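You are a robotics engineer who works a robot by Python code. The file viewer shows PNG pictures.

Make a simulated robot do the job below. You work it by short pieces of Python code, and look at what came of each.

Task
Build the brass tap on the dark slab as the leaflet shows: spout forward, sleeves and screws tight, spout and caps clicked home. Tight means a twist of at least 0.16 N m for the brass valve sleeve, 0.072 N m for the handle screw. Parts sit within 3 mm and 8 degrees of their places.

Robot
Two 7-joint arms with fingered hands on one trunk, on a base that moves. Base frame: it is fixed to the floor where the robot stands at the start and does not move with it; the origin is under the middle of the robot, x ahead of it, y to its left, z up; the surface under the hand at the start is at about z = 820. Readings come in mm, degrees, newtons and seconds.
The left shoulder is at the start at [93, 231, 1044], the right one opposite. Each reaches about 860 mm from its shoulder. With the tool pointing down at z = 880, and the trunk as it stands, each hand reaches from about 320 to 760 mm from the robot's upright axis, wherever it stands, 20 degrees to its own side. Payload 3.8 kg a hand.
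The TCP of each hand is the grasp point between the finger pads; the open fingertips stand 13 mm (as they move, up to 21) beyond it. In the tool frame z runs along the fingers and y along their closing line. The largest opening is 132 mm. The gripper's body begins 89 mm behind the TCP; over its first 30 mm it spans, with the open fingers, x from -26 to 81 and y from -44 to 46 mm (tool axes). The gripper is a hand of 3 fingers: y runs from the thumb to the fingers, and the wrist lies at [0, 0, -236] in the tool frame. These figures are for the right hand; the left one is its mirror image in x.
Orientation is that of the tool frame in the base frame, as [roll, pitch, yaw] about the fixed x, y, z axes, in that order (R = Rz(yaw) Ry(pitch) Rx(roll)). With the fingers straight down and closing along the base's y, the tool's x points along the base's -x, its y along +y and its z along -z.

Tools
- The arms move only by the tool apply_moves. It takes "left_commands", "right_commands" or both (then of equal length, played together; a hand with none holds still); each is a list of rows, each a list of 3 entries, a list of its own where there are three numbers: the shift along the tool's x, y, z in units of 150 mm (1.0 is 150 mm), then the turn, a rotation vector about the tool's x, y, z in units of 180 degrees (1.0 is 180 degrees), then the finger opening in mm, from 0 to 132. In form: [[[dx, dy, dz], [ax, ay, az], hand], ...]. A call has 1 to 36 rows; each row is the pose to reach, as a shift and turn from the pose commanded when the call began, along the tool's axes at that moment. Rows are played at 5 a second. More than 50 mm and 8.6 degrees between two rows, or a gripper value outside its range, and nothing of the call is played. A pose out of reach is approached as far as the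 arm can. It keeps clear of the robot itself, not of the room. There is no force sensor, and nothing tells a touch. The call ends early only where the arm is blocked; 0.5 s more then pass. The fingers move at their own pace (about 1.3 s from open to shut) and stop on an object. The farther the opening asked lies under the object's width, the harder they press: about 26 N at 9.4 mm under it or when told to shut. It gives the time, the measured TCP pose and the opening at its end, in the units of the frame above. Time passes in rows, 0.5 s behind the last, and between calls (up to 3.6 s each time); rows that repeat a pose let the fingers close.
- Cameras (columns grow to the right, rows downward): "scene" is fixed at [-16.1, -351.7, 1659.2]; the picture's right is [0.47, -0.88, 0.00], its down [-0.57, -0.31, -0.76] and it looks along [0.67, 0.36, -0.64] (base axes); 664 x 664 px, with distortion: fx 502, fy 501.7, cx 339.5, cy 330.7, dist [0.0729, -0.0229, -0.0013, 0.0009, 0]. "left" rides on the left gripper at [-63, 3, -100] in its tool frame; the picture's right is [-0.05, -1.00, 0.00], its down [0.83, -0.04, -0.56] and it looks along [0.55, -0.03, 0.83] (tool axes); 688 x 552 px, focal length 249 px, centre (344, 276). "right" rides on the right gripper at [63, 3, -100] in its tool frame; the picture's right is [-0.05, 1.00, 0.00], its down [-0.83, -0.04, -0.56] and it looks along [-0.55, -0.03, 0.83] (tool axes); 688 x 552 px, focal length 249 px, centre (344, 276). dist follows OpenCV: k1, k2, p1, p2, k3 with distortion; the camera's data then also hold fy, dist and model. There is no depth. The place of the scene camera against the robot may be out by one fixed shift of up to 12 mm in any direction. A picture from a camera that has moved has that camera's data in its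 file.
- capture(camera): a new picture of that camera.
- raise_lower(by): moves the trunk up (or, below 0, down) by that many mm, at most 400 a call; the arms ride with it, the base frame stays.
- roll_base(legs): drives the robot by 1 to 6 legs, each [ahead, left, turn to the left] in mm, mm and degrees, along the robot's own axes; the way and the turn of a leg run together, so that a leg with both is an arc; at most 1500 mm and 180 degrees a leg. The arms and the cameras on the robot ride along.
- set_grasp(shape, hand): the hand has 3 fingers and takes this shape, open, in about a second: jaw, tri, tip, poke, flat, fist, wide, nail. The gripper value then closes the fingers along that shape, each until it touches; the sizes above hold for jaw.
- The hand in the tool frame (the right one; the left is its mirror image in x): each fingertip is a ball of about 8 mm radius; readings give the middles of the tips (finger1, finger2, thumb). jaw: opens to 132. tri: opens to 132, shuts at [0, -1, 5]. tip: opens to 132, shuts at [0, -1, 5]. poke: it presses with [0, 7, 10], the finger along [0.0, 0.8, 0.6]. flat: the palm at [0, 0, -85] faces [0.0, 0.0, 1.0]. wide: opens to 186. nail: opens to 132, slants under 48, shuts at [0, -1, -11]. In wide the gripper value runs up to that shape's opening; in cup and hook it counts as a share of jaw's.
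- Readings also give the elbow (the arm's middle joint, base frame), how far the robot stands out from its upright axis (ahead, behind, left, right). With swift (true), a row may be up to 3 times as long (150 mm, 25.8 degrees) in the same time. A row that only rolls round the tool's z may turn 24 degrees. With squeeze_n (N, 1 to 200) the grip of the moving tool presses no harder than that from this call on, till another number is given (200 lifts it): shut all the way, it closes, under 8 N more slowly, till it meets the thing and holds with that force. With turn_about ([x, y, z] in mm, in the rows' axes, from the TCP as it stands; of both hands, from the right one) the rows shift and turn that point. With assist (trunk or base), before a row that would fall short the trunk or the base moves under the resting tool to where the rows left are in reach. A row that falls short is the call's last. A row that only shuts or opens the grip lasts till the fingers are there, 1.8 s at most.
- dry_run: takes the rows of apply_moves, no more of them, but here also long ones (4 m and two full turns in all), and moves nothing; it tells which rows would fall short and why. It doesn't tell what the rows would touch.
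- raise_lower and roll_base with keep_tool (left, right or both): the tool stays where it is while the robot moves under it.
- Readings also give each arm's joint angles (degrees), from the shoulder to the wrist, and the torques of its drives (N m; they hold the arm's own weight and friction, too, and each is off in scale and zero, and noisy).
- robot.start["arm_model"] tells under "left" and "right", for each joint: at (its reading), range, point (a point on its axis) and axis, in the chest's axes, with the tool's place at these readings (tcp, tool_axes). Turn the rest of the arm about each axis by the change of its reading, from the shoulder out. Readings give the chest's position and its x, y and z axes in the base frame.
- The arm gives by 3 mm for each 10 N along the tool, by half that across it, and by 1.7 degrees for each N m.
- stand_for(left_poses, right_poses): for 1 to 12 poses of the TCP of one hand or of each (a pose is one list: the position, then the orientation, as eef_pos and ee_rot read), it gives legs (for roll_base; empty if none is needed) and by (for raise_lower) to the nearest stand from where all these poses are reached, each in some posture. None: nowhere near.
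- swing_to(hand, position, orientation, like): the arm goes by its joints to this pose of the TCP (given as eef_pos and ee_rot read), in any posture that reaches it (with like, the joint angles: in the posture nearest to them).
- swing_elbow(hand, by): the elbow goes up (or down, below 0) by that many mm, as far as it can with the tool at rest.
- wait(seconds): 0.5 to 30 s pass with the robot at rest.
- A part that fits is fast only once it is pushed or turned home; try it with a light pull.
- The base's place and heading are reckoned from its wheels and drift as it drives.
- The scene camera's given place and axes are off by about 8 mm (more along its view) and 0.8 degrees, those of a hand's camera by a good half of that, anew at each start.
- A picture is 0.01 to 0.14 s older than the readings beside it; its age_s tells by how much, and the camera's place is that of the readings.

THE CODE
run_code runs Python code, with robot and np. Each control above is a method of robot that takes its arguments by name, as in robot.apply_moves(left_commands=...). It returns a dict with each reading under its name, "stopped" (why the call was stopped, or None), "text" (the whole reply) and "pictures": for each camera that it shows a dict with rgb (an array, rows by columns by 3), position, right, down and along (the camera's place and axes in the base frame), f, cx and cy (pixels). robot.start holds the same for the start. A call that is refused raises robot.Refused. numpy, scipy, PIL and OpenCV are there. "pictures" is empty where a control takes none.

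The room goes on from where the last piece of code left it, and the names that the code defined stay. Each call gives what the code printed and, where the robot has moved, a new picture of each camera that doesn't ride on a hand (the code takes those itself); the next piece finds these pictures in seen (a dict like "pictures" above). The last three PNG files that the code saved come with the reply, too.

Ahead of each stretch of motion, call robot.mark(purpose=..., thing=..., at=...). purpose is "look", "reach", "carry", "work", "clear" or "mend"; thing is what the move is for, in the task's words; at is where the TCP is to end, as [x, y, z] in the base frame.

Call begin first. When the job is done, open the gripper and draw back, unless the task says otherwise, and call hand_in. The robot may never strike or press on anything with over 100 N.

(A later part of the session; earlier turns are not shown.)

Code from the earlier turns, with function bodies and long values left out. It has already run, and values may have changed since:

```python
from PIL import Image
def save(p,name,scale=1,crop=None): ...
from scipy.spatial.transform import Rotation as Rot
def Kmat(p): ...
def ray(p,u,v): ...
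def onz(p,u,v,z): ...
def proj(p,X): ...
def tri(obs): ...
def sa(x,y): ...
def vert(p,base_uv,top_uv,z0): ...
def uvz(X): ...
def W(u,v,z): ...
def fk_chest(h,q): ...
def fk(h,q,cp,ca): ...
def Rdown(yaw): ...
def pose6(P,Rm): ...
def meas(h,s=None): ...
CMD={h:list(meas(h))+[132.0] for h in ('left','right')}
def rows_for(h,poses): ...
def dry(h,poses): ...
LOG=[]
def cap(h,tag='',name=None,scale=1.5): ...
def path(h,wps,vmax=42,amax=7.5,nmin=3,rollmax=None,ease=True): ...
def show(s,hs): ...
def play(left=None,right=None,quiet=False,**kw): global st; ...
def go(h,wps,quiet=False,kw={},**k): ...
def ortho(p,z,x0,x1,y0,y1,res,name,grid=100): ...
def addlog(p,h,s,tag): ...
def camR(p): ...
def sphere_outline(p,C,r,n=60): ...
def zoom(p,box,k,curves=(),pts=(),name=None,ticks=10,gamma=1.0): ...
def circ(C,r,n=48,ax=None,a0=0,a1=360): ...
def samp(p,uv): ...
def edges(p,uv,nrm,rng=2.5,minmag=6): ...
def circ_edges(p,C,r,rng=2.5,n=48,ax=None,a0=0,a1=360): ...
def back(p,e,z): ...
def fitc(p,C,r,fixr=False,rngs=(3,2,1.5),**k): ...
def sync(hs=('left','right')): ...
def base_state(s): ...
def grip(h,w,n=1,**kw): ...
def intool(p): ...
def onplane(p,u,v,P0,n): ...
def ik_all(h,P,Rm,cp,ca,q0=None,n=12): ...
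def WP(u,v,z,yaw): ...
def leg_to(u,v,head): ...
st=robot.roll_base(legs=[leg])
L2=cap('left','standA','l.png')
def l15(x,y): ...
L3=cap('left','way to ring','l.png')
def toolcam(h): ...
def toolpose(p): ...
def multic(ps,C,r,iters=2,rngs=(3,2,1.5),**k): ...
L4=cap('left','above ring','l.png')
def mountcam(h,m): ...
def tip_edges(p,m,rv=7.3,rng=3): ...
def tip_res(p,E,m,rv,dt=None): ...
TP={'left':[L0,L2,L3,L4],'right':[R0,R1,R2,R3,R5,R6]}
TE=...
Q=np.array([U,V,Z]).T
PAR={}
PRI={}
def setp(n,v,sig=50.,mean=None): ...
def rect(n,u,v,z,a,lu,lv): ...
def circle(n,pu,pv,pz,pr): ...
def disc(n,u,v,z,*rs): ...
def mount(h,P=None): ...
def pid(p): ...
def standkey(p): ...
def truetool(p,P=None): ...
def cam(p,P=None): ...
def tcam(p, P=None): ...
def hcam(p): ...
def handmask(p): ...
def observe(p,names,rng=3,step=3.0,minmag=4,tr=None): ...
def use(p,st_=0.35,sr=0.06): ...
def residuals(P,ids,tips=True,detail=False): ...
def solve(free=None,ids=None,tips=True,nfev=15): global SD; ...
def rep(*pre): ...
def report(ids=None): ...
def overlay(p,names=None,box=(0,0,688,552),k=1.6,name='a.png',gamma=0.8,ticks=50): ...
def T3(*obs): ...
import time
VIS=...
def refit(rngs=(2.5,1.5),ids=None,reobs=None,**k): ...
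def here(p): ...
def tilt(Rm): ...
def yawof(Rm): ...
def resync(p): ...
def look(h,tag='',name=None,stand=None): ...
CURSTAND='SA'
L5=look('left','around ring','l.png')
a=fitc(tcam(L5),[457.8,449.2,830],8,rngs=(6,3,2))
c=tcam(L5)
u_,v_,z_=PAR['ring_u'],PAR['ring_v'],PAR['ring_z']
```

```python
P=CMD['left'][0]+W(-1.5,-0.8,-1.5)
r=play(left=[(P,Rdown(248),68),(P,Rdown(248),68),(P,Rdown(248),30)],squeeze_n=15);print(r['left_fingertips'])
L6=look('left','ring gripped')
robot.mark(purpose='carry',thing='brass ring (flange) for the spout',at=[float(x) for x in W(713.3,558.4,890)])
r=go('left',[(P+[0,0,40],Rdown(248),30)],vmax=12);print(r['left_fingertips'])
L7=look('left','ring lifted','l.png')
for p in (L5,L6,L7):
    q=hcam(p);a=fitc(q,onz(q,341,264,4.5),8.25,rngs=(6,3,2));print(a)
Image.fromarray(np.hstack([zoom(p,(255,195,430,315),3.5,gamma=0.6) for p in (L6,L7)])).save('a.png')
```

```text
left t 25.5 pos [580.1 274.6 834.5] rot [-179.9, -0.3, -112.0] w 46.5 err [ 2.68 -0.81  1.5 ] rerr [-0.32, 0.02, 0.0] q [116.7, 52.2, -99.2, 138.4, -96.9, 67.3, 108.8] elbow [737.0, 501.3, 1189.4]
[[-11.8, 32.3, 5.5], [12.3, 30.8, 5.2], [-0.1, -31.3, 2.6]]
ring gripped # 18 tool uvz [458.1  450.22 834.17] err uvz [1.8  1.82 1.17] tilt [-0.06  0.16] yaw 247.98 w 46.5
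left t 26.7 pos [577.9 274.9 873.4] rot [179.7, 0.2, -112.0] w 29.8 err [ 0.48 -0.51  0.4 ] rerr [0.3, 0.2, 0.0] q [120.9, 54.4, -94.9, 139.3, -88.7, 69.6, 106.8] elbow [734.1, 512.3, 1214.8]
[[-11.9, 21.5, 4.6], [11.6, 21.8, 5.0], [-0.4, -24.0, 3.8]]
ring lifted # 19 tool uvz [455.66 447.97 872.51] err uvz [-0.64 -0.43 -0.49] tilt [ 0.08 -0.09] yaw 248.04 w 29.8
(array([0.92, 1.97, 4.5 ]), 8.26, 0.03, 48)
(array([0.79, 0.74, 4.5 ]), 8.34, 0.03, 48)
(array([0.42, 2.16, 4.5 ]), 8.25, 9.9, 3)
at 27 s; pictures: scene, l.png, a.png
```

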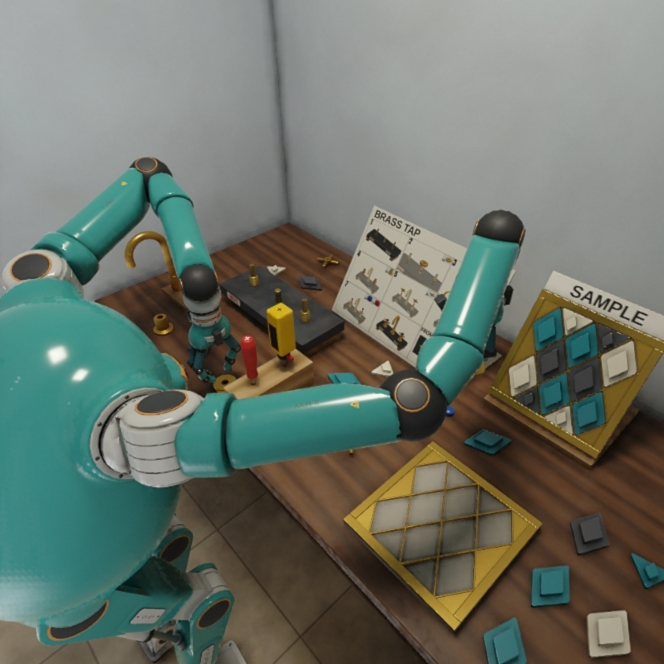

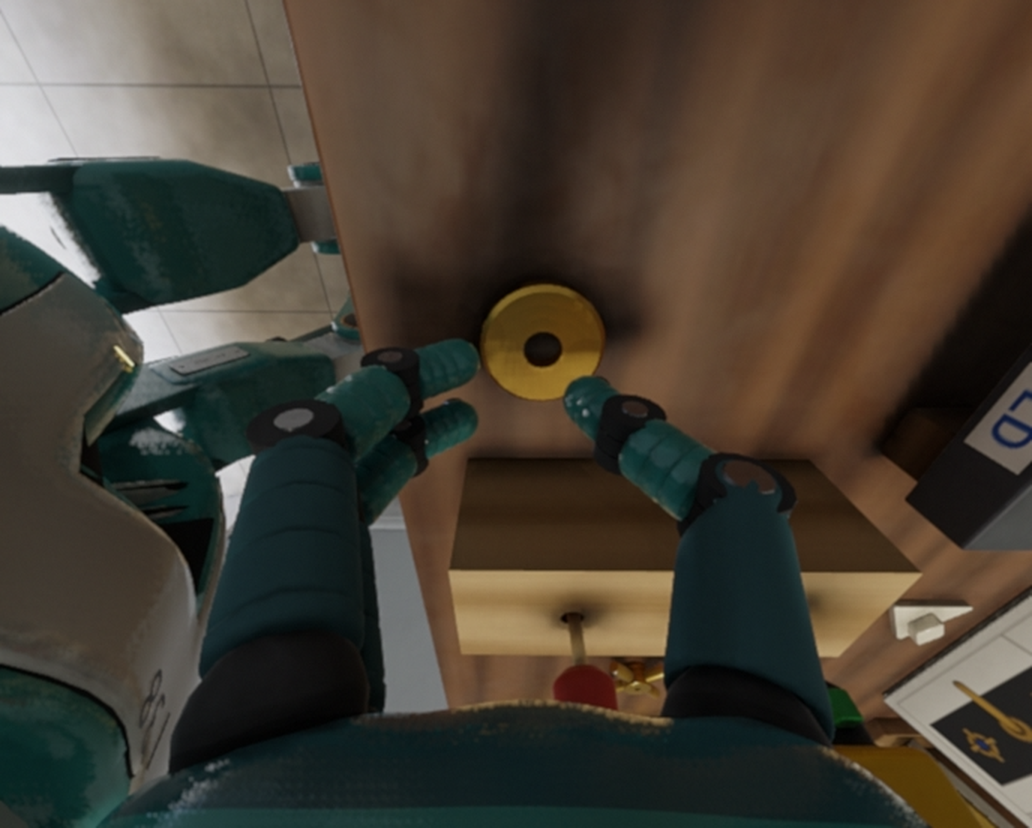

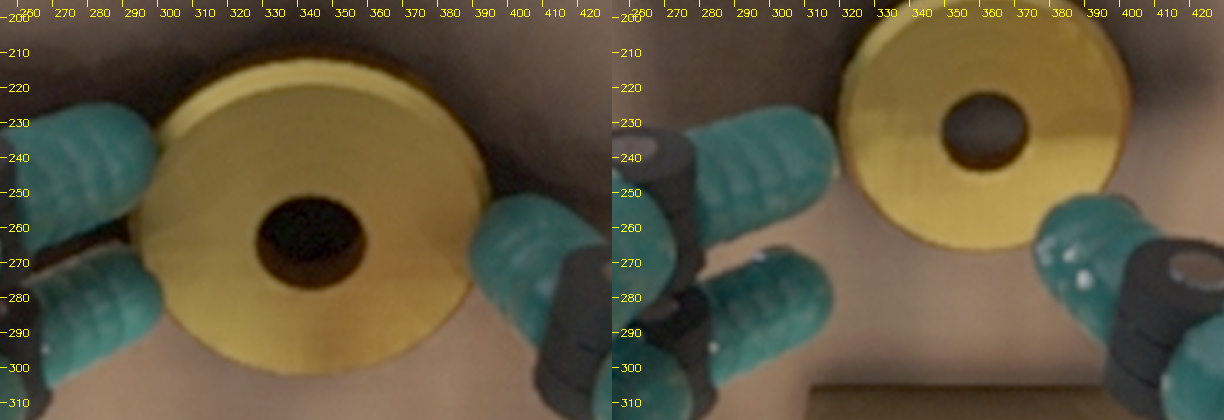

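```python
c=tcam(L7);a=fitc(c,onz(c,361.5,232.7,830),8.2,rngs=(4,2));print(a)
RC=a[0]
robot.mark(purpose='mend',thing='brass ring (flange) for the spout',at=[float(x) for x in W(RC[0],RC[1],831)])
Rg=Rdown(248)@Rot.from_euler('x',-0.6,degrees=True).as_matrix()
print((Rg@np.array([0,-33,4.2]))[2],(Rg@np.array([0,33,5.0]))[2])
r=go('left',[(W(RC[0]-1.2,RC[1]-1,862),Rg,68),(W(RC[0]-1.2,RC[1]-1.5,845),Rg,68),(W(RC[0]-1.2,RC[1]-1.5,829.5),Rg,68)],vmax=9)
L8=look('left','around ring 2','l.png');print(L8['tips'],st['left_joint torques'])
q=hcam(L8);print(fitc(q,onz(q,341,264,3),8.25,rngs=(8,4,2)))
```

```text
(array([466.27, 448.17, 830.  ]), 8.22, 0.03, 48)
-4.5453385871712655 -4.654156970991444
left t 28.2 pos [589.  269.6 833.8] rot [179.6, 0.2, -112.1] w 67.3 err [ 3.85 -1.32  4.3 ] rerr [0.11, -0.26, -0.1] q [115.7, 51.8, -98.8, 135.5, -95.5, 67.5, 105.7] elbow [735.5, 499.0, 1188.9]
around ring 2 # 20 tool uvz [468.68 447.18 832.48] err uvz [3.61 0.51 2.98] tilt [ 0.49 -0.21] yaw 247.79 w 67.3
[[-12.2  42.    4.5]
 [ 12.5  41.6   4.7]
 [ -0.1 -43.2   4. ]] [7.14, 1.48, 2.66, -0.57, -0.2, -0.31, -0.02]
(array([-0.97,  0.6 ,  3.  ]), 8.29, 0.03, 48)
at 28 s; pictures: scene, l.png
```

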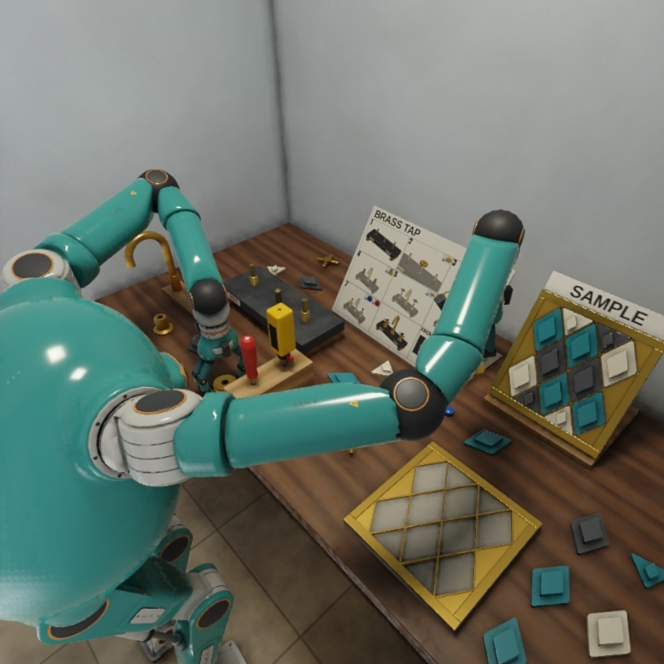

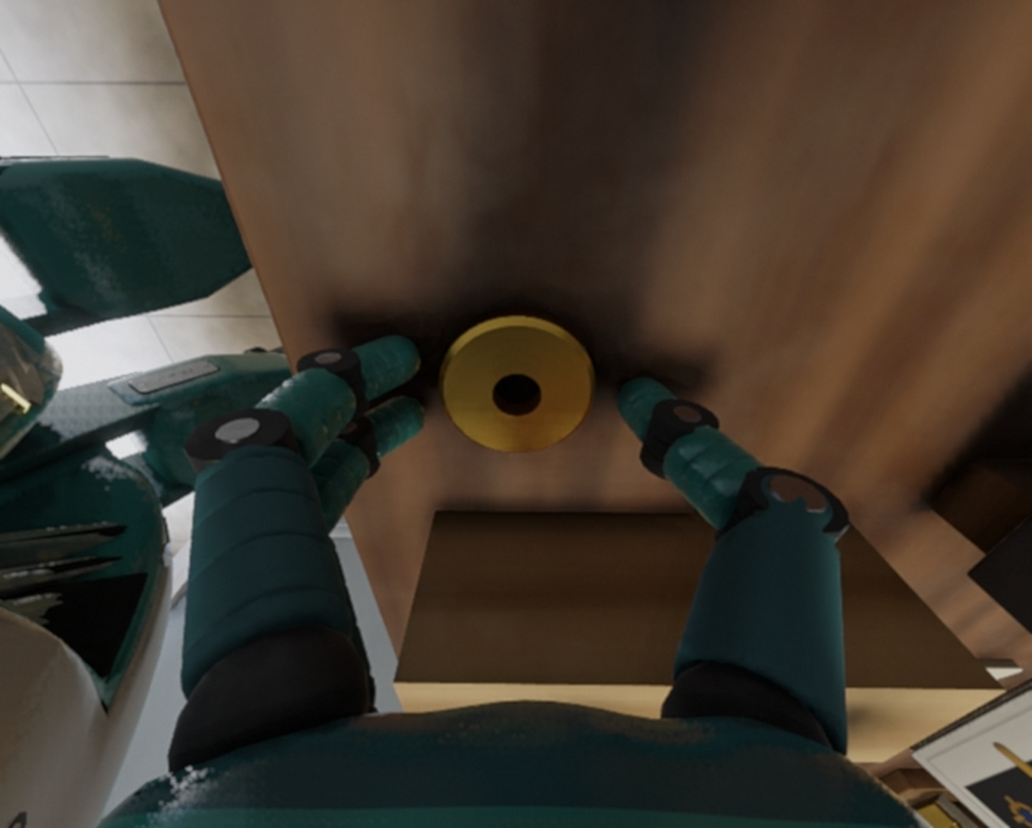

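```python
r=grip('left',0,squeeze_n=8);print(r['left_fingertips'],r['left_joint torques'])
L9=look('left','ring gripped 2')
q=hcam(L9);print(fitc(q,onz(q,341,264,3),8.25,rngs=(8,4,2)))
zoom(L9,(255,195,430,315),6,gamma=0.6,name='a.png')
```

```text
left t 28.9 pos [588.2 269.2 832.8] rot [179.6, 0.1, -112.1] w 62.8 err [ 3.05 -1.72  3.3 ] rerr [0.02, -0.22, -0.1] q [115.7, 51.9, -98.8, 135.5, -95.6, 67.5, 105.8] elbow [735.5, 499.0, 1188.9]
[[-11.7, 39.8, 5.2], [11.7, 37.4, 4.8], [-0.7, -40.9, 3.6]] [7.23, 1.12, 2.38, -0.05, -0.1, -0.15, 0.03]
ring gripped 2 # 21 tool uvz [468.62 446.74 833.1 ] err uvz [3.55 0.07 3.6 ] tilt [ 0.57 -0.1 ] yaw 247.98 w 62.8
(array([-1.46,  1.16,  3.  ]), 8.29, 0.02, 48)
at 29 s; pictures: scene, a.png
```

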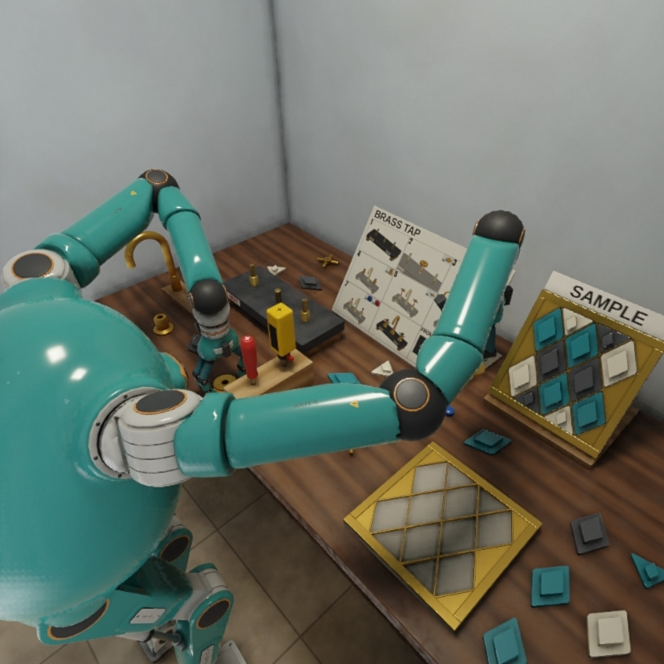

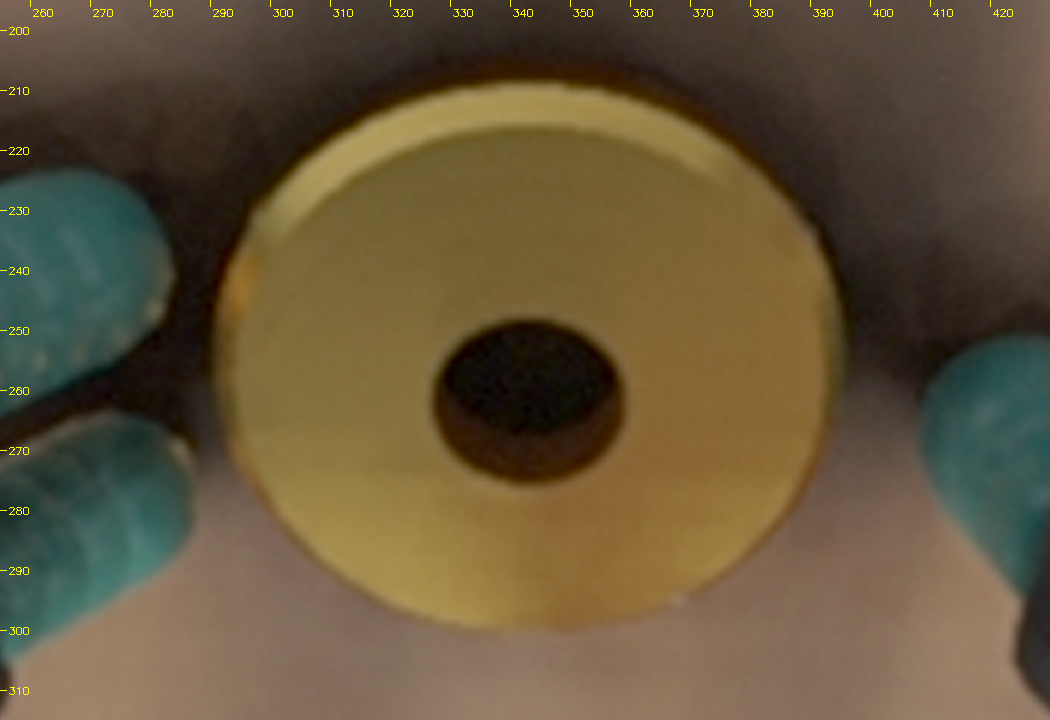

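```python
P=CMD['left'][0]+[0,0,2.2]
r=play(left=[(P,Rg,0)]*4,squeeze_n=10);print(r['left_fingertips'],r['left_joint torques'])
L9=look('left','ring gripped 2')
q=hcam(L9);print(fitc(q,onz(q,341,264,3),8.25,rngs=(8,4,2)))
zoom(L9,(255,195,430,315),6,gamma=0.6,name='a.png')
```

```text
left t 30.2 pos [587.2 269.9 834.4] rot [179.3, 0.2, -112.2] w 51.9 err [ 2.05 -1.02  2.7 ] rerr [0.22, 0.02, -0.2] q [115.7, 51.8, -98.7, 135.6, -95.4, 67.6, 105.9] elbow [737.2, 502.7, 1187.4]
[[-12.5, 28.0, 5.2], [11.5, 26.4, 4.5], [-0.2, -42.1, 4.3]] [8.7, 1.66, 3.96, -0.28, -0.16, 0.08, -0.03]
ring gripped 2 # 22 tool uvz [466.8  446.02 832.79] err uvz [ 1.72 -0.65  1.09] tilt [ 0.68 -0.11] yaw 247.91 w 51.9
(array([-1.65, -7.4 ,  3.  ]), 8.28, 0.03, 48)
at 31 s; pictures: scene, a.png
```

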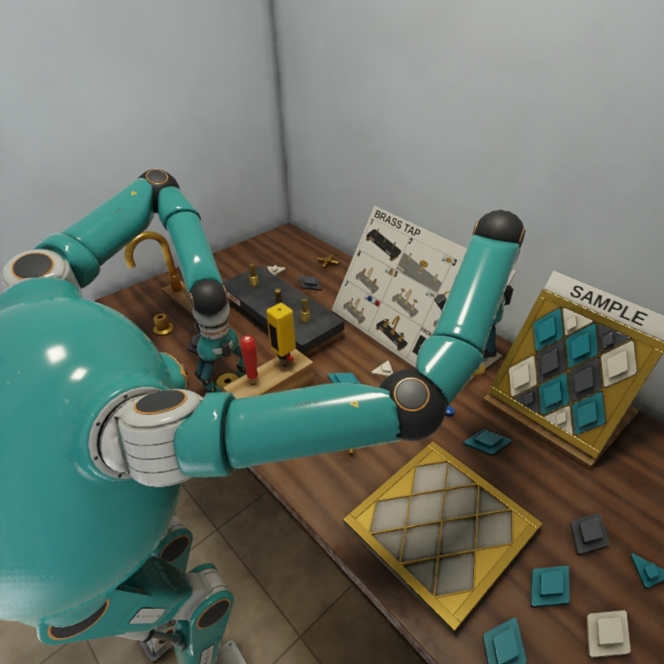

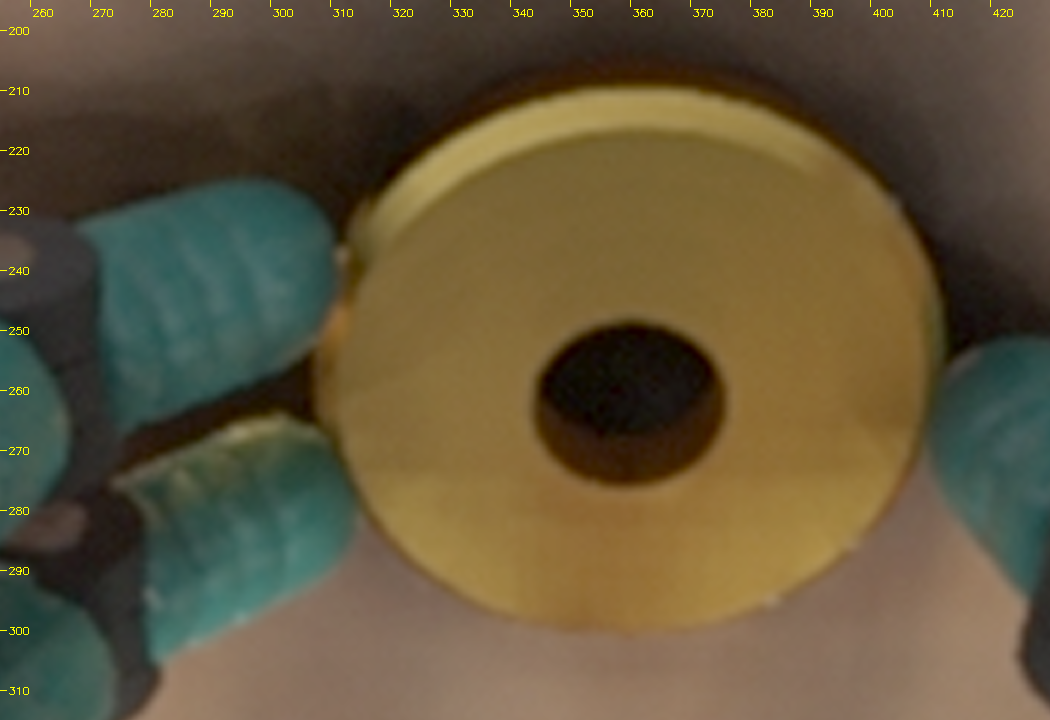

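```python
robot.mark(purpose='carry',thing='brass ring (flange) for the spout',at=[float(x) for x in W(713.3,558.4,890)])
P=CMD['left'][0]
r=go('left',[(P+[0,0,30],Rg,0)],vmax=8);print(r['left_fingertips'])
L10=look('left','ring lifted 2','l.png')
q=hcam(L10);print(fitc(q,onz(q,359,262,3),8.25,rngs=(8,4,2)))
zoom(L10,(255,195,430,315),6,gamma=0.6,name='a.png')
```

```text
left t 32.0 pos [586.2 269.5 863.4] rot [179.4, 0.2, -112.2] w 16.5 err [ 1.05 -1.42  1.7 ] rerr [0.19, -0.08, -0.2] q [119.6, 53.5, -96.4, 136.7, -89.8, 68.6, 104.8] elbow [735.5, 507.1, 1209.2]
[[-12.4, 10.8, 5.0], [11.8, 9.7, 5.5], [0.1, -22.4, 4.0]]
ring lifted 2 # 23 tool uvz [465.14 445.14 863.37] err uvz [ 0.07 -1.53  1.67] tilt [ 0.59 -0.22] yaw 247.93 w 16.5
(array([-3.71, -4.31,  3.  ]), 6.97, 0.39, 30)
at 32 s; pictures: scene, l.png, a.png
```

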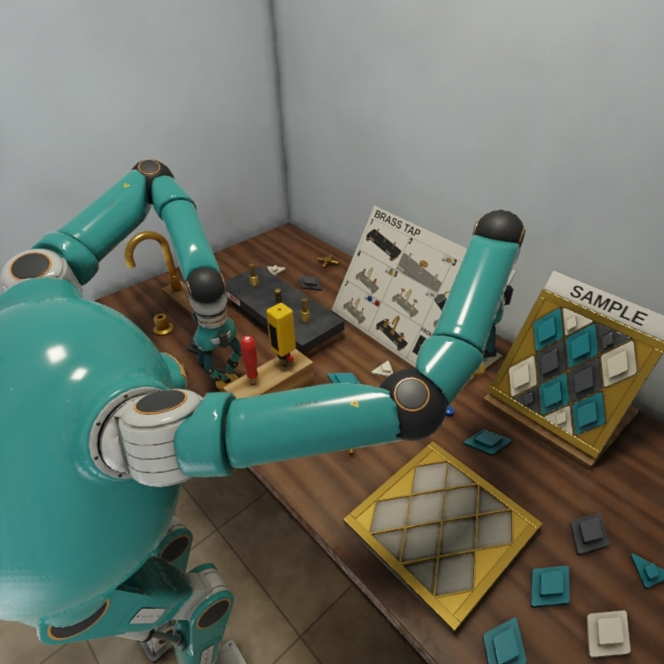

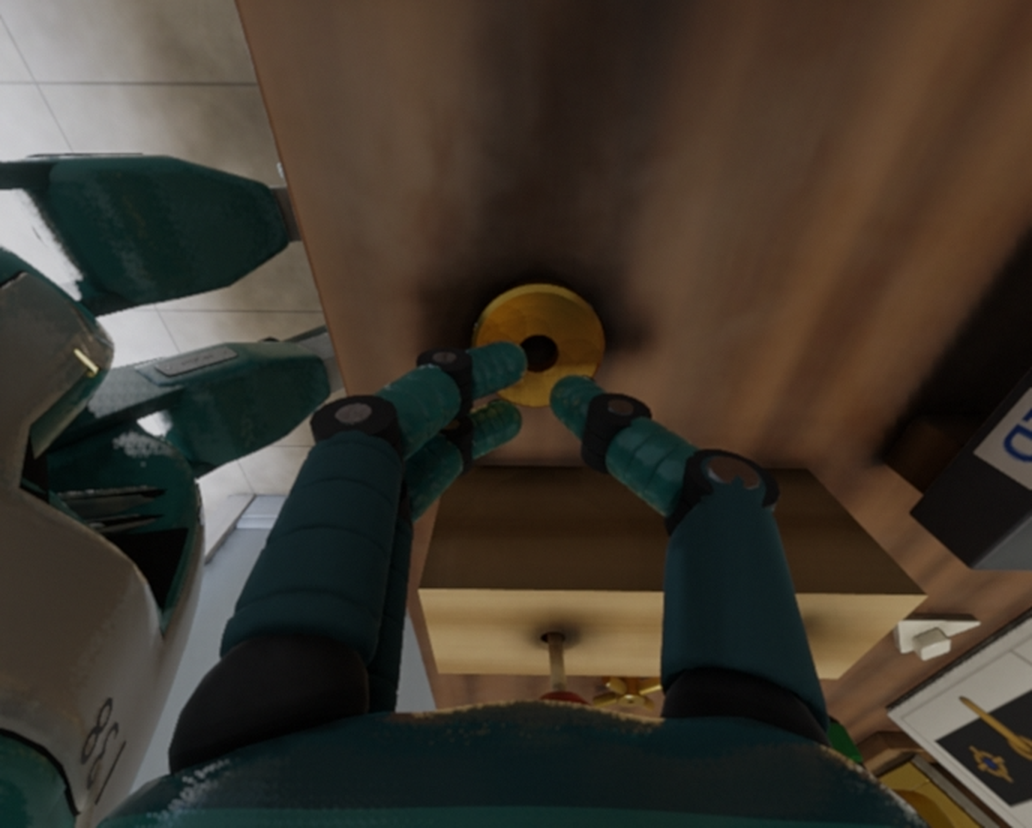

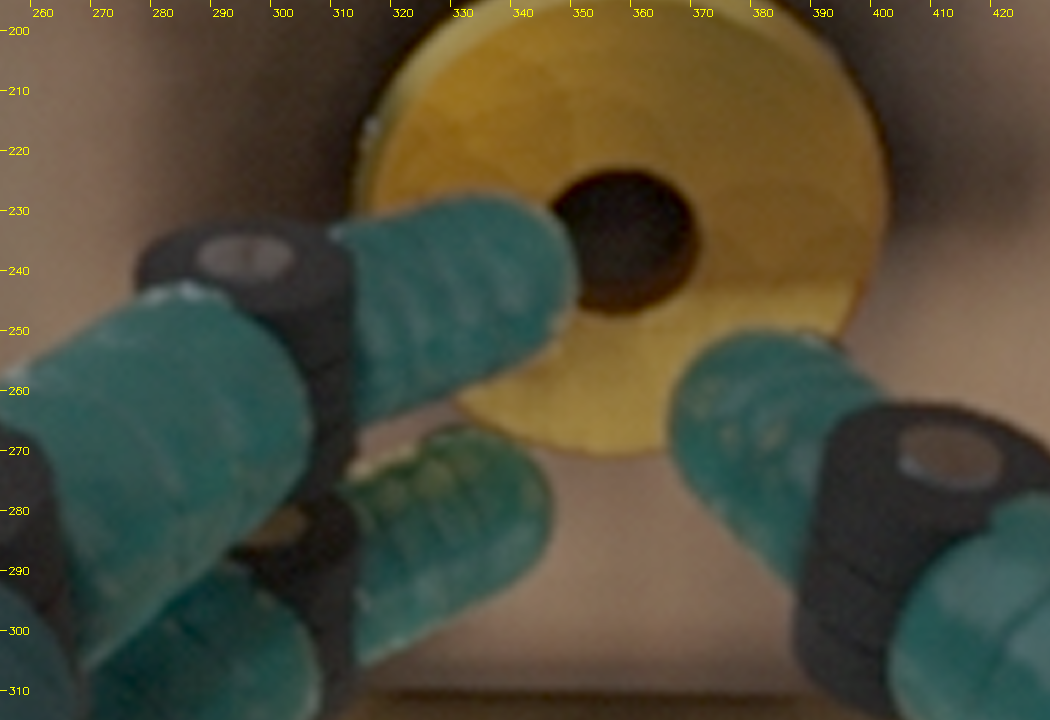

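```python
c=tcam(L10);a=fitc(c,onz(c,358,235,830),8.2,rngs=(4,2));print(a);RC=a[0]
# ring thickness from the hole's lower rim
for p,uv in ((L5,(341,264)),(L8,(344,263)),(L9,(359,262))):
    c=tcam(p);a=fitc(c,onz(c,*uv,830),8.27,rngs=(4,2))
    pr=[samp(c,proj(c,circ(a[0]-[0,0,h_],a[1],9,None,235,295))).mean(0) for h_ in np.arange(4,13,0.5)]
    print(np.round([x[0]-x[2] for x in pr]))
robot.mark(purpose='mend',thing='brass ring (flange) for the spout',at=[float(x) for x in W(RC[0],RC[1],831)])
st=robot.set_grasp(shape='nail',hand='left');CMD['left'][2]=132;show(st,['left']);print(st['left_fingertips'])
L11=look('left','nail open','l.png')
```

```text
(array([472.85, 447.72, 830.  ]), 8.28, 0.04, 38)
[13. 12. 12. 11. 11. 10.  9.  8.  7.  6.  4.  3.  3.  2.  2.  2.  2.  1.]
[16. 16. 15. 14. 14. 13. 11. 10.  8.  7.  5.  4.  3.  3.  2.  2.  2.  2.]
[20. 19. 19. 18. 18. 17. 15. 14. 12. 10.  8.  6.  5.  4.  3.  3.  2.  2.]
left t 33.4 pos [586.1 269.3 863.1] rot [179.3, 0.2, -112.2] w 132.1 err [ 0.95 -1.62  1.4 ] rerr [0.22, 0.02, -0.2] q [119.5, 53.5, -96.4, 136.7, -89.7, 68.6, 104.7] elbow [729.7, 503.8, 1209.1]
[[-12.2, 69.1, 7.5], [12.6, 67.5, 7.9], [-0.1, -71.7, 6.5]]
nail open # 24 tool uvz [465.09 445.14 863.27] err uvz [ 0.01 -1.52  1.57] tilt [ 0.61 -0.22] yaw 247.93 w 132.1
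at 33 s; pictures: scene, l.png
```

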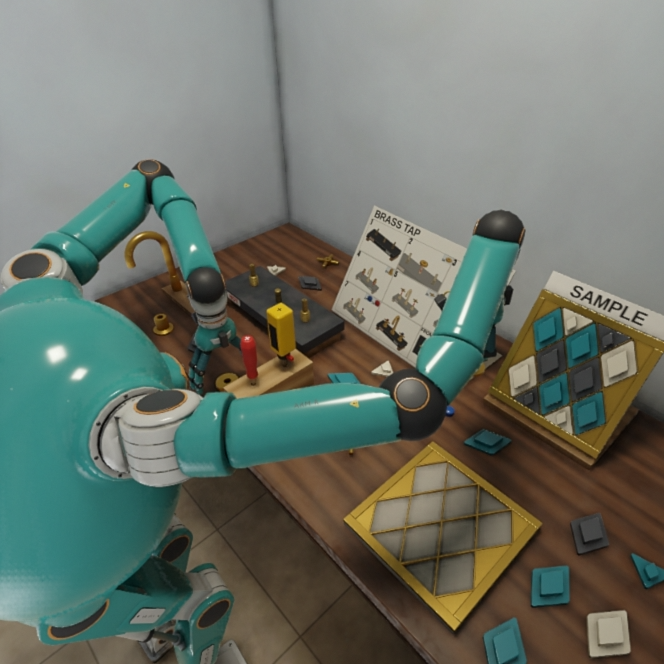

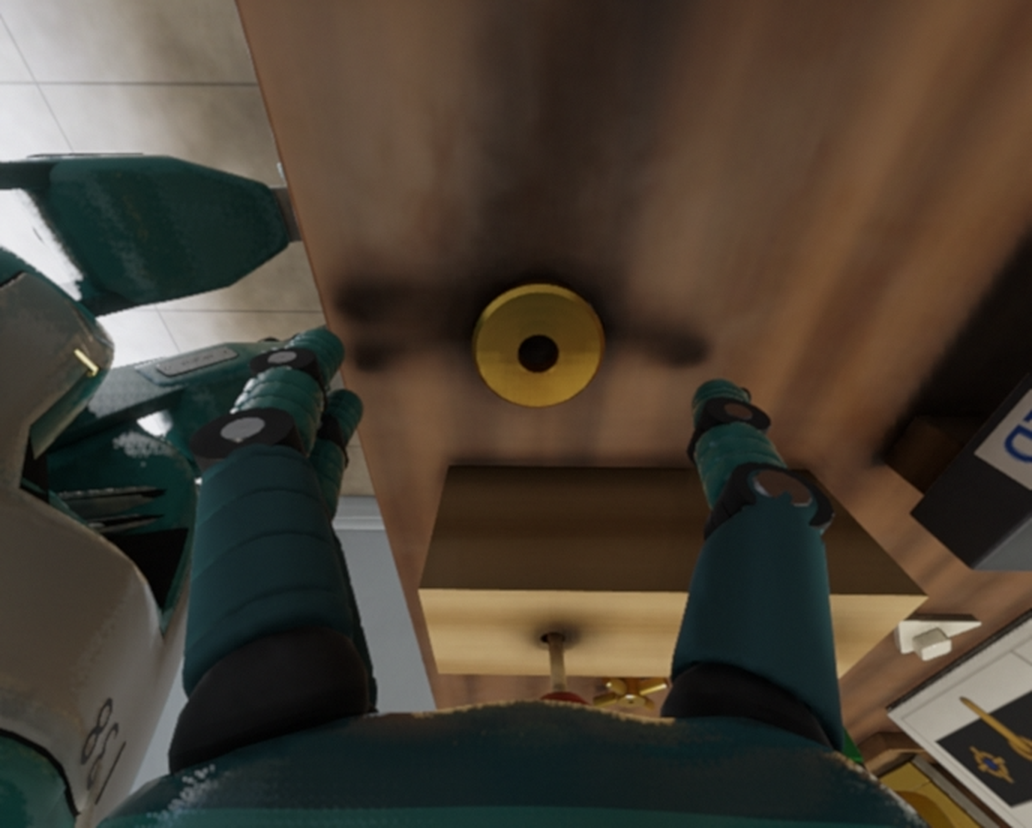

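```python
Rg=Rdown(248)
r=go('left',[(W(RC[0]-0.5,RC[1]-0.5,850),Rg,62)],vmax=4,nmin=5)
L12=look('left','nail 62','l.png');print(L12['tips'])
zoom(L12,(200,195,490,335),4,[sphere_outline(hcam(L12),t,7.8) for t in L12['tips']],gamma=0.6,name='a.png')
```

```text
left t 34.9 pos [593.2 267.8 850.3] rot [179.9, 0.2, -112.1] w 79.6 err [ 0.98 -1.27  0.3 ] rerr [0.22, 0.02, -0.1] q [117.9, 53.3, -97.6, 135.8, -92.7, 68.2, 104.4] elbow [733.0, 503.9, 1198.5]
nail 62 # 25 tool uvz [474.22 447.48 849.79] err uvz [ 1.87  0.26 -0.21] tilt [-0.09 -0.19] yaw 247.98 w 79.6
[[-11.8  41.7   3.3]
 [ 12.1  41.1   2.2]
 [  0.2 -51.6   3.9]]
at 35 s; pictures: scene, l.png, a.png
```

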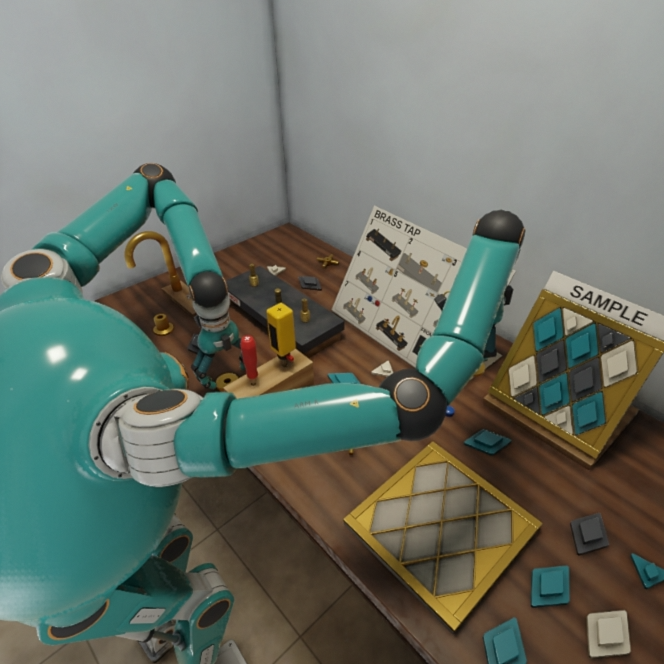

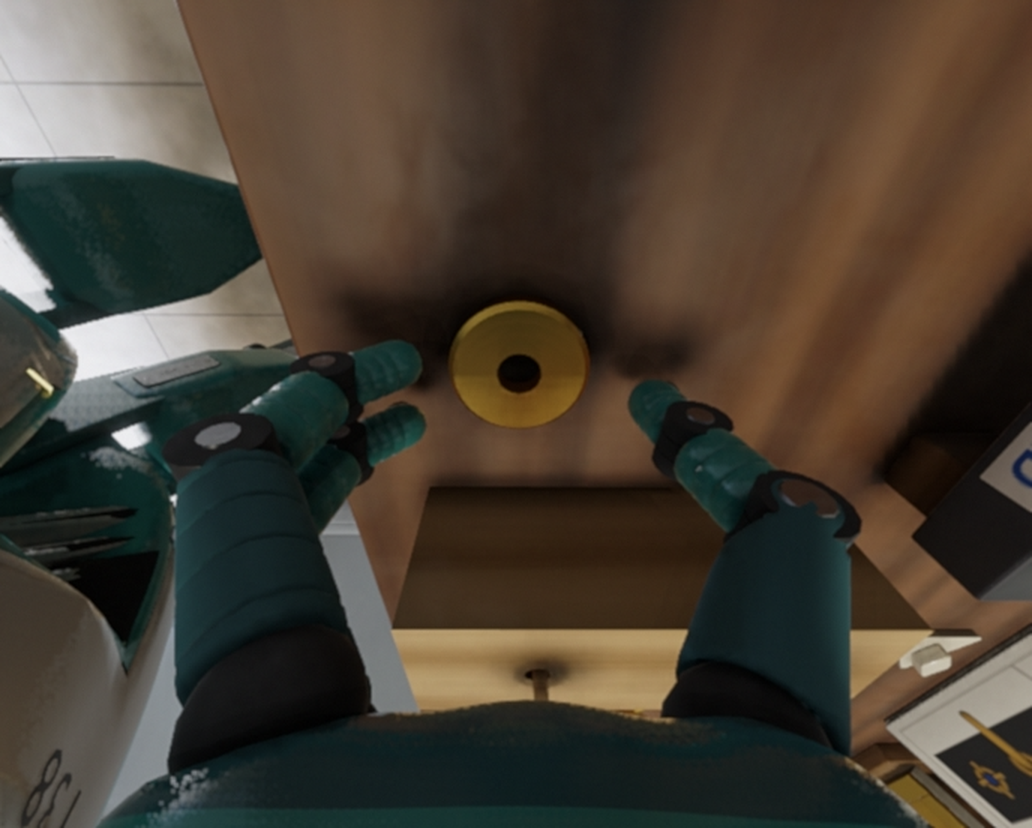

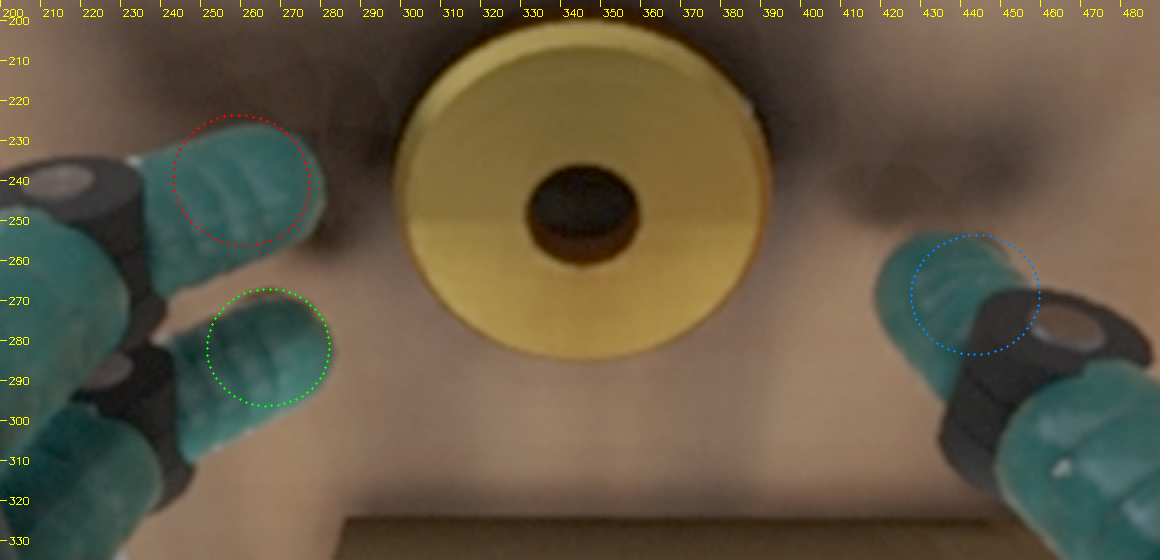

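```python
r=robot.dry_run(left_commands=[[[0,0,0],[0,0,0],62]]);print(r['text'],[k for k in r])
L12=look('left','nail 62','l.png')
zoom(L12,(200,195,490,335),4,gamma=0.6,name='a.png')
```

```text
every row is in reach
left fingertips at the last pose, as now bent (base frame): [[562.0, 294.0, 850.0], [553.0, 272.0, 851.0], [637.0, 251.0, 848.0]] ['stopped', 'text', 'every row is in reach', 'left fingertips at the last pose, as now bent (base frame)', 'pictures']
nail 62 # 26 tool uvz [474.22 447.48 849.79] err uvz [ 1.87  0.26 -0.21] tilt [-0.09 -0.19] yaw 247.98 w 79.6
at 35 s; pictures: scene, l.png, a.png
```

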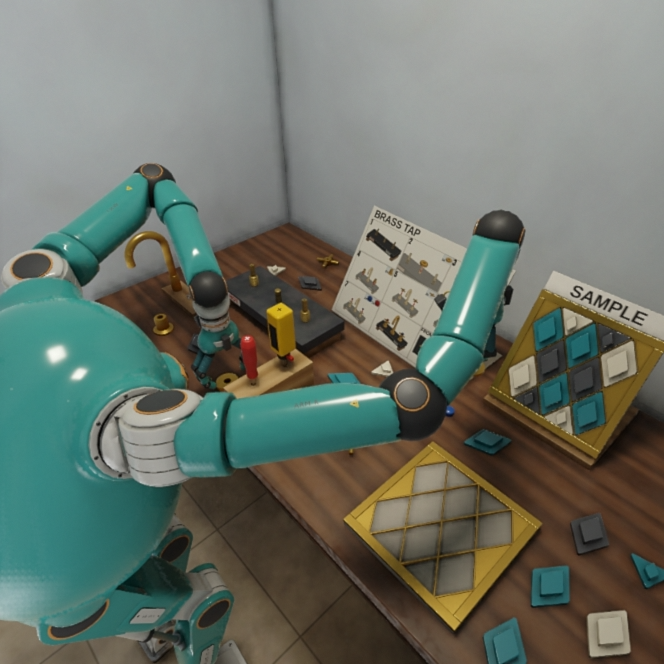

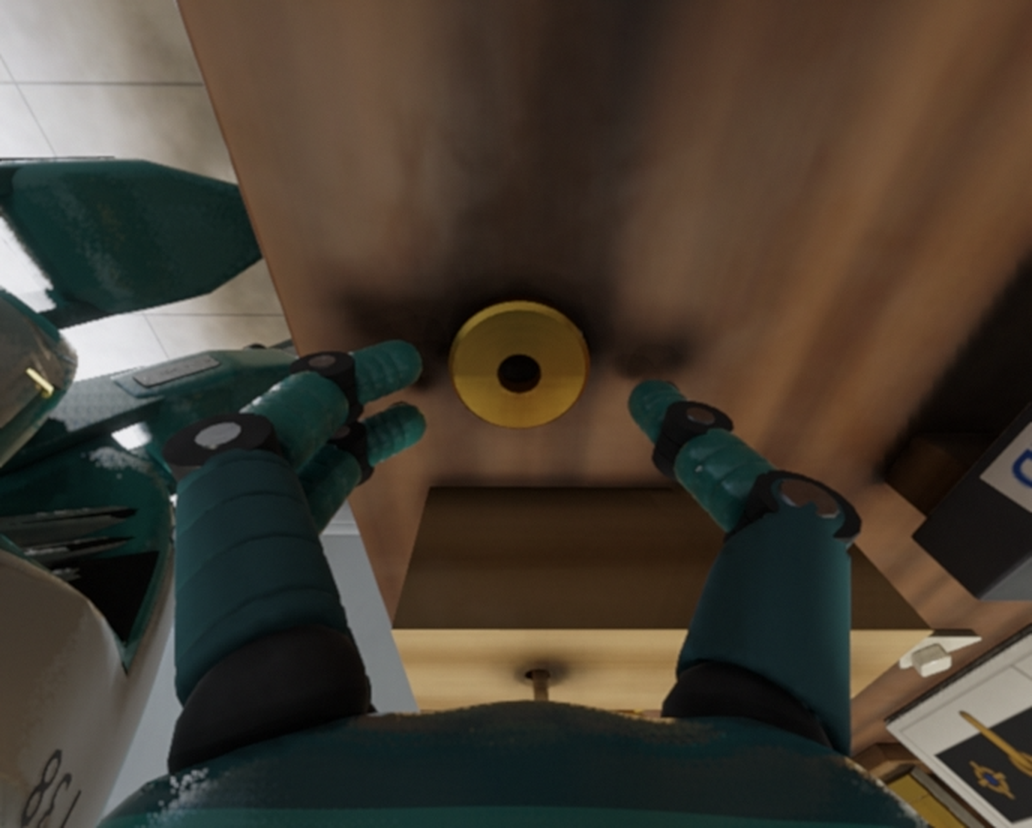

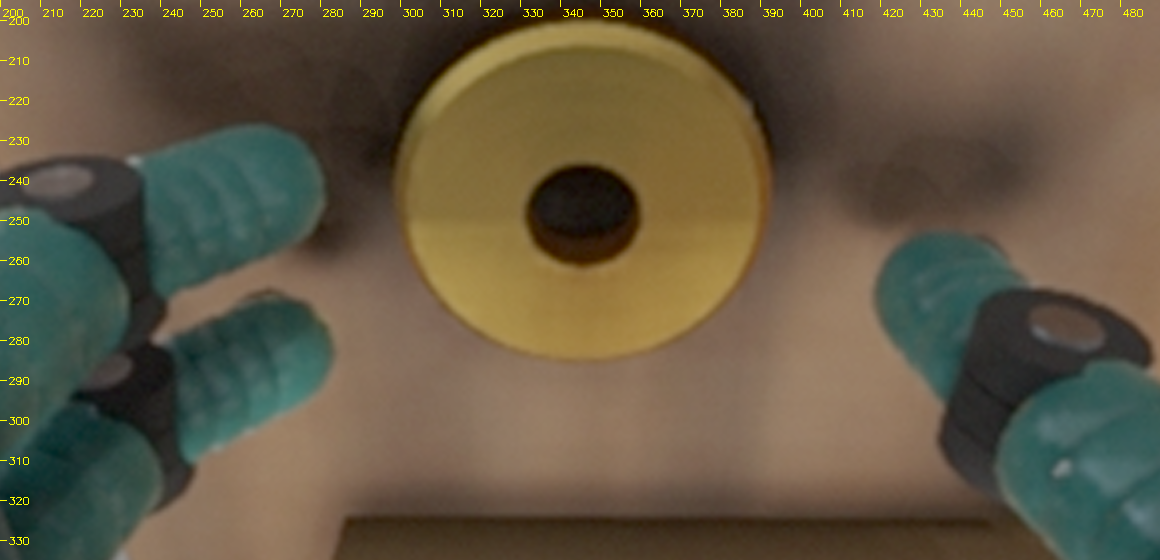

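```python
st=robot.set_grasp(shape='jaw',hand='left');CMD['left'][2]=132
Rg=Rdown(248)@Rot.from_euler('x',-0.3,degrees=True).as_matrix()
P=W(RC[0]-2.0,RC[1]-1.3,831.0)
pp=path('left',[(P+[0,0,7],Rg,64),(P,Rg,62)],vmax=4)
pp=[(a,b,62) for a,b,c in pp]
r=play(left=pp,squeeze_n=200)
L13=look('left','around ring 3');print(L13['tips'])
q=hcam(L13);print(fitc(q,onz(q,343,263,4.3),8.25,rngs=(8,4,2)))
zoom(L13,(255,195,430,315),6,gamma=0.6,name='a.png')
```

```text
left t 37.6 pos [594.2 266.5 833.4] rot [179.8, 0.0, -112.2] w 51.2 err [ 3.66 -2.3   2.4 ] rerr [-0.04, -0.09, -0.2] q [115.7, 51.7, -98.7, 134.8, -95.7, 67.7, 105.2] elbow [738.3, 497.3, 1184.9]
around ring 3 # 27 tool uvz [473.59 444.34 832.45] err uvz [ 2.74 -2.08  1.45] tilt [ 0.06 -0.13] yaw 247.84 w 51.2
[[-11.3  30.2   3.3]
 [ 12.3  29.4   4. ]
 [ -0.3 -35.    3.2]]
(array([-1.34, -2.43,  4.3 ]), 8.43, 0.02, 48)
at 38 s; pictures: scene, a.png
```

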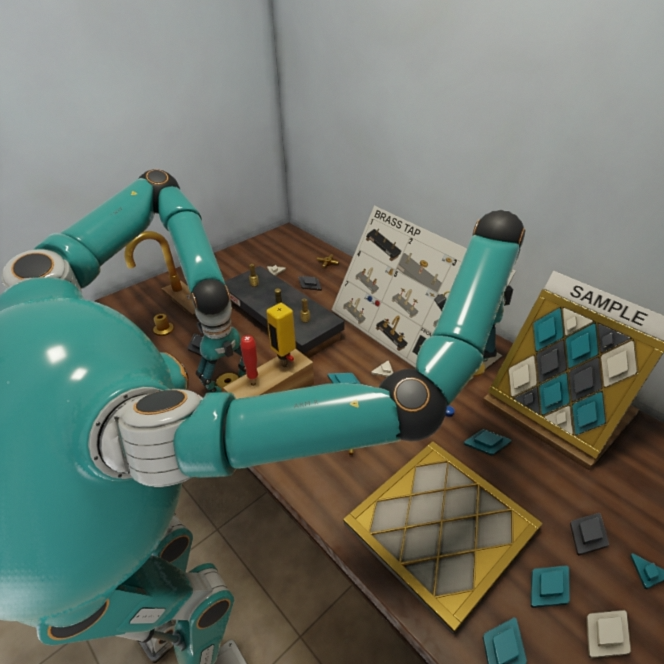

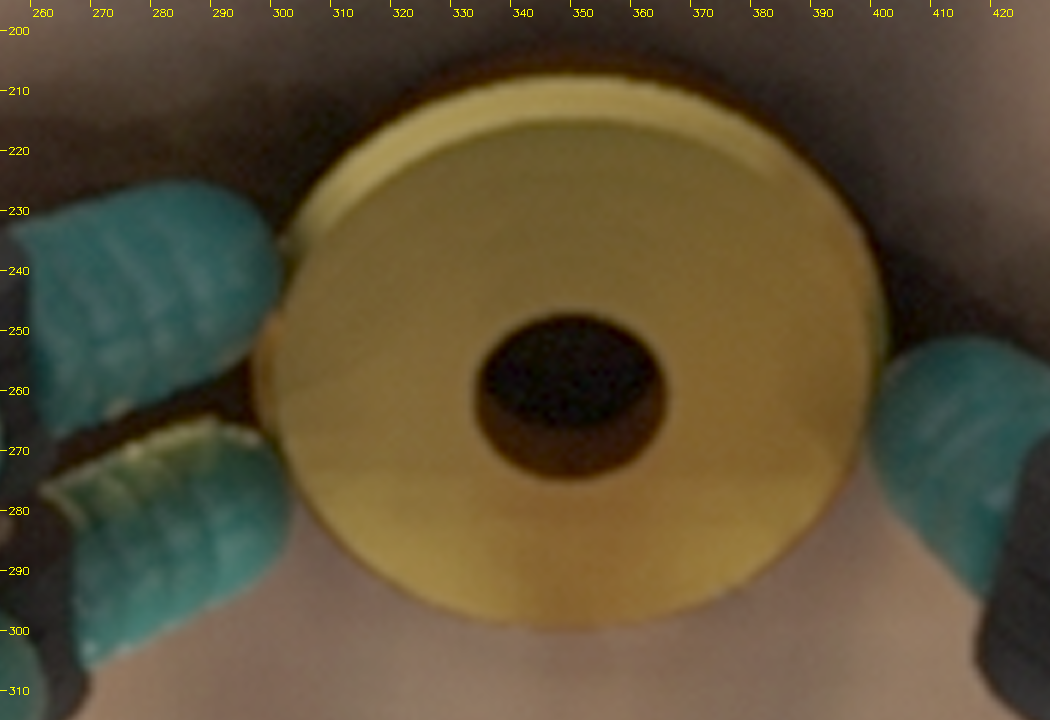

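```python
P=CMD['left'][0]+[0,0,-0.8]
r=play(left=[(P,Rg,0)]*3);print(r['left_fingertips'])
L14=look('left','ring gripped 3');print(L14['tips'])
q=hcam(L14);print(fitc(q,onz(q,350,261,4.3),8.25,rngs=(8,4,2)))
zoom(L14,(255,195,430,315),6,gamma=0.6,name='a.png')
```

```text
left t 38.5 pos [592.  265.6 833.8] rot [179.8, 0.0, -112.3] w 46.2 err [ 1.46 -3.2   3.6 ] rerr [-0.04, -0.09, -0.3] q [115.7, 51.7, -98.7, 134.9, -95.7, 67.6, 105.2] elbow [738.3, 497.3, 1184.9]
[[-11.9, 26.8, 3.8], [11.3, 25.6, 3.7], [0.2, -33.8, 3.2]]
ring gripped 3 # 28 tool uvz [472.67 445.05 832.88] err uvz [ 1.82 -1.37  2.68] tilt [ 0.13 -0.2 ] yaw 247.79 w 46.2
[[-11.9  26.8   3.8]
 [ 11.3  25.6   3.7]
 [  0.2 -33.8   3.2]]
(array([-1.71, -3.39,  4.3 ]), 8.4, 0.02, 48)
at 39 s; pictures: scene, a.png
```

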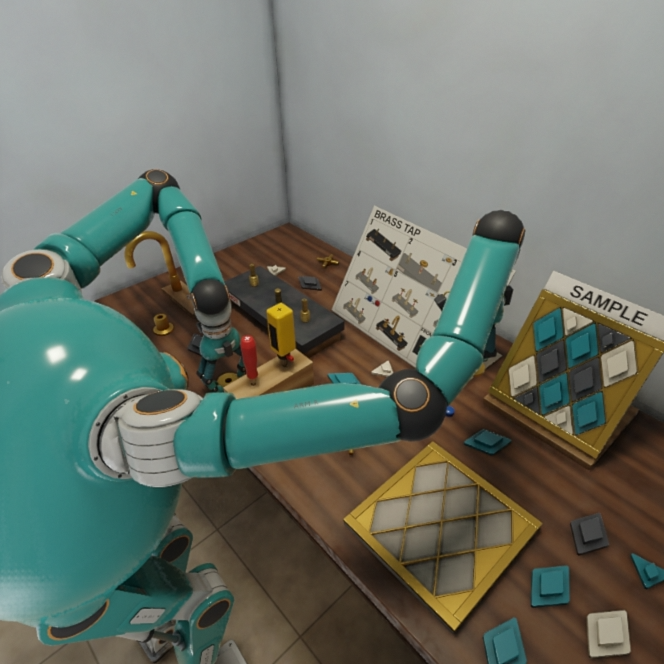

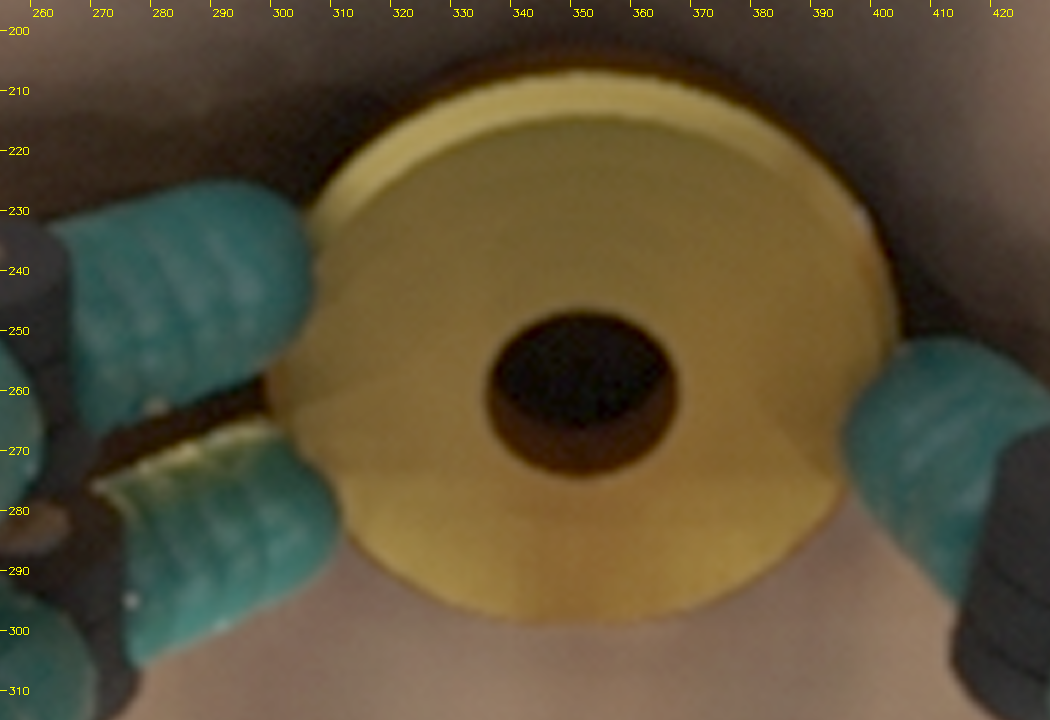

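```python
P=CMD['left'][0]
r=go('left',[(P+[0,0,16],Rg,0)],vmax=5);print(r['left_fingertips'])
L15=look('left','ring lifted 3');print(L15['tips'])
q=hcam(L15);print(fitc(q,onz(q,352,260,4.3),8.25,rngs=(8,4,2)))
zoom(L15,(255,195,430,315),6,gamma=0.6,name='a.png')
```

```text
left t 39.8 pos [593.3 269.  847.3] rot [179.8, 0.1, -112.2] w 13.4 err [2.76 0.2  1.1 ] rerr [0.06, -0.13, -0.2] q [117.0, 52.8, -97.3, 135.6, -93.3, 68.5, 104.7] elbow [735.7, 505.3, 1197.8]
[[-11.9, 10.7, 5.2], [11.9, 10.8, 4.8], [0.2, -18.4, 4.5]]
ring lifted 3 # 29 tool uvz [470.91 445.84 845.35] err uvz [ 0.06 -0.58 -0.85] tilt [ 0.1  -0.23] yaw 247.82 w 13.4
[[-11.9  10.7   5.2]
 [ 11.9  10.8   4.8]
 [  0.2 -18.4   4.5]]
(array([ 0.96, -1.54,  4.3 ]), 6.83, 0.39, 30)
at 40 s; pictures: scene, a.png
```

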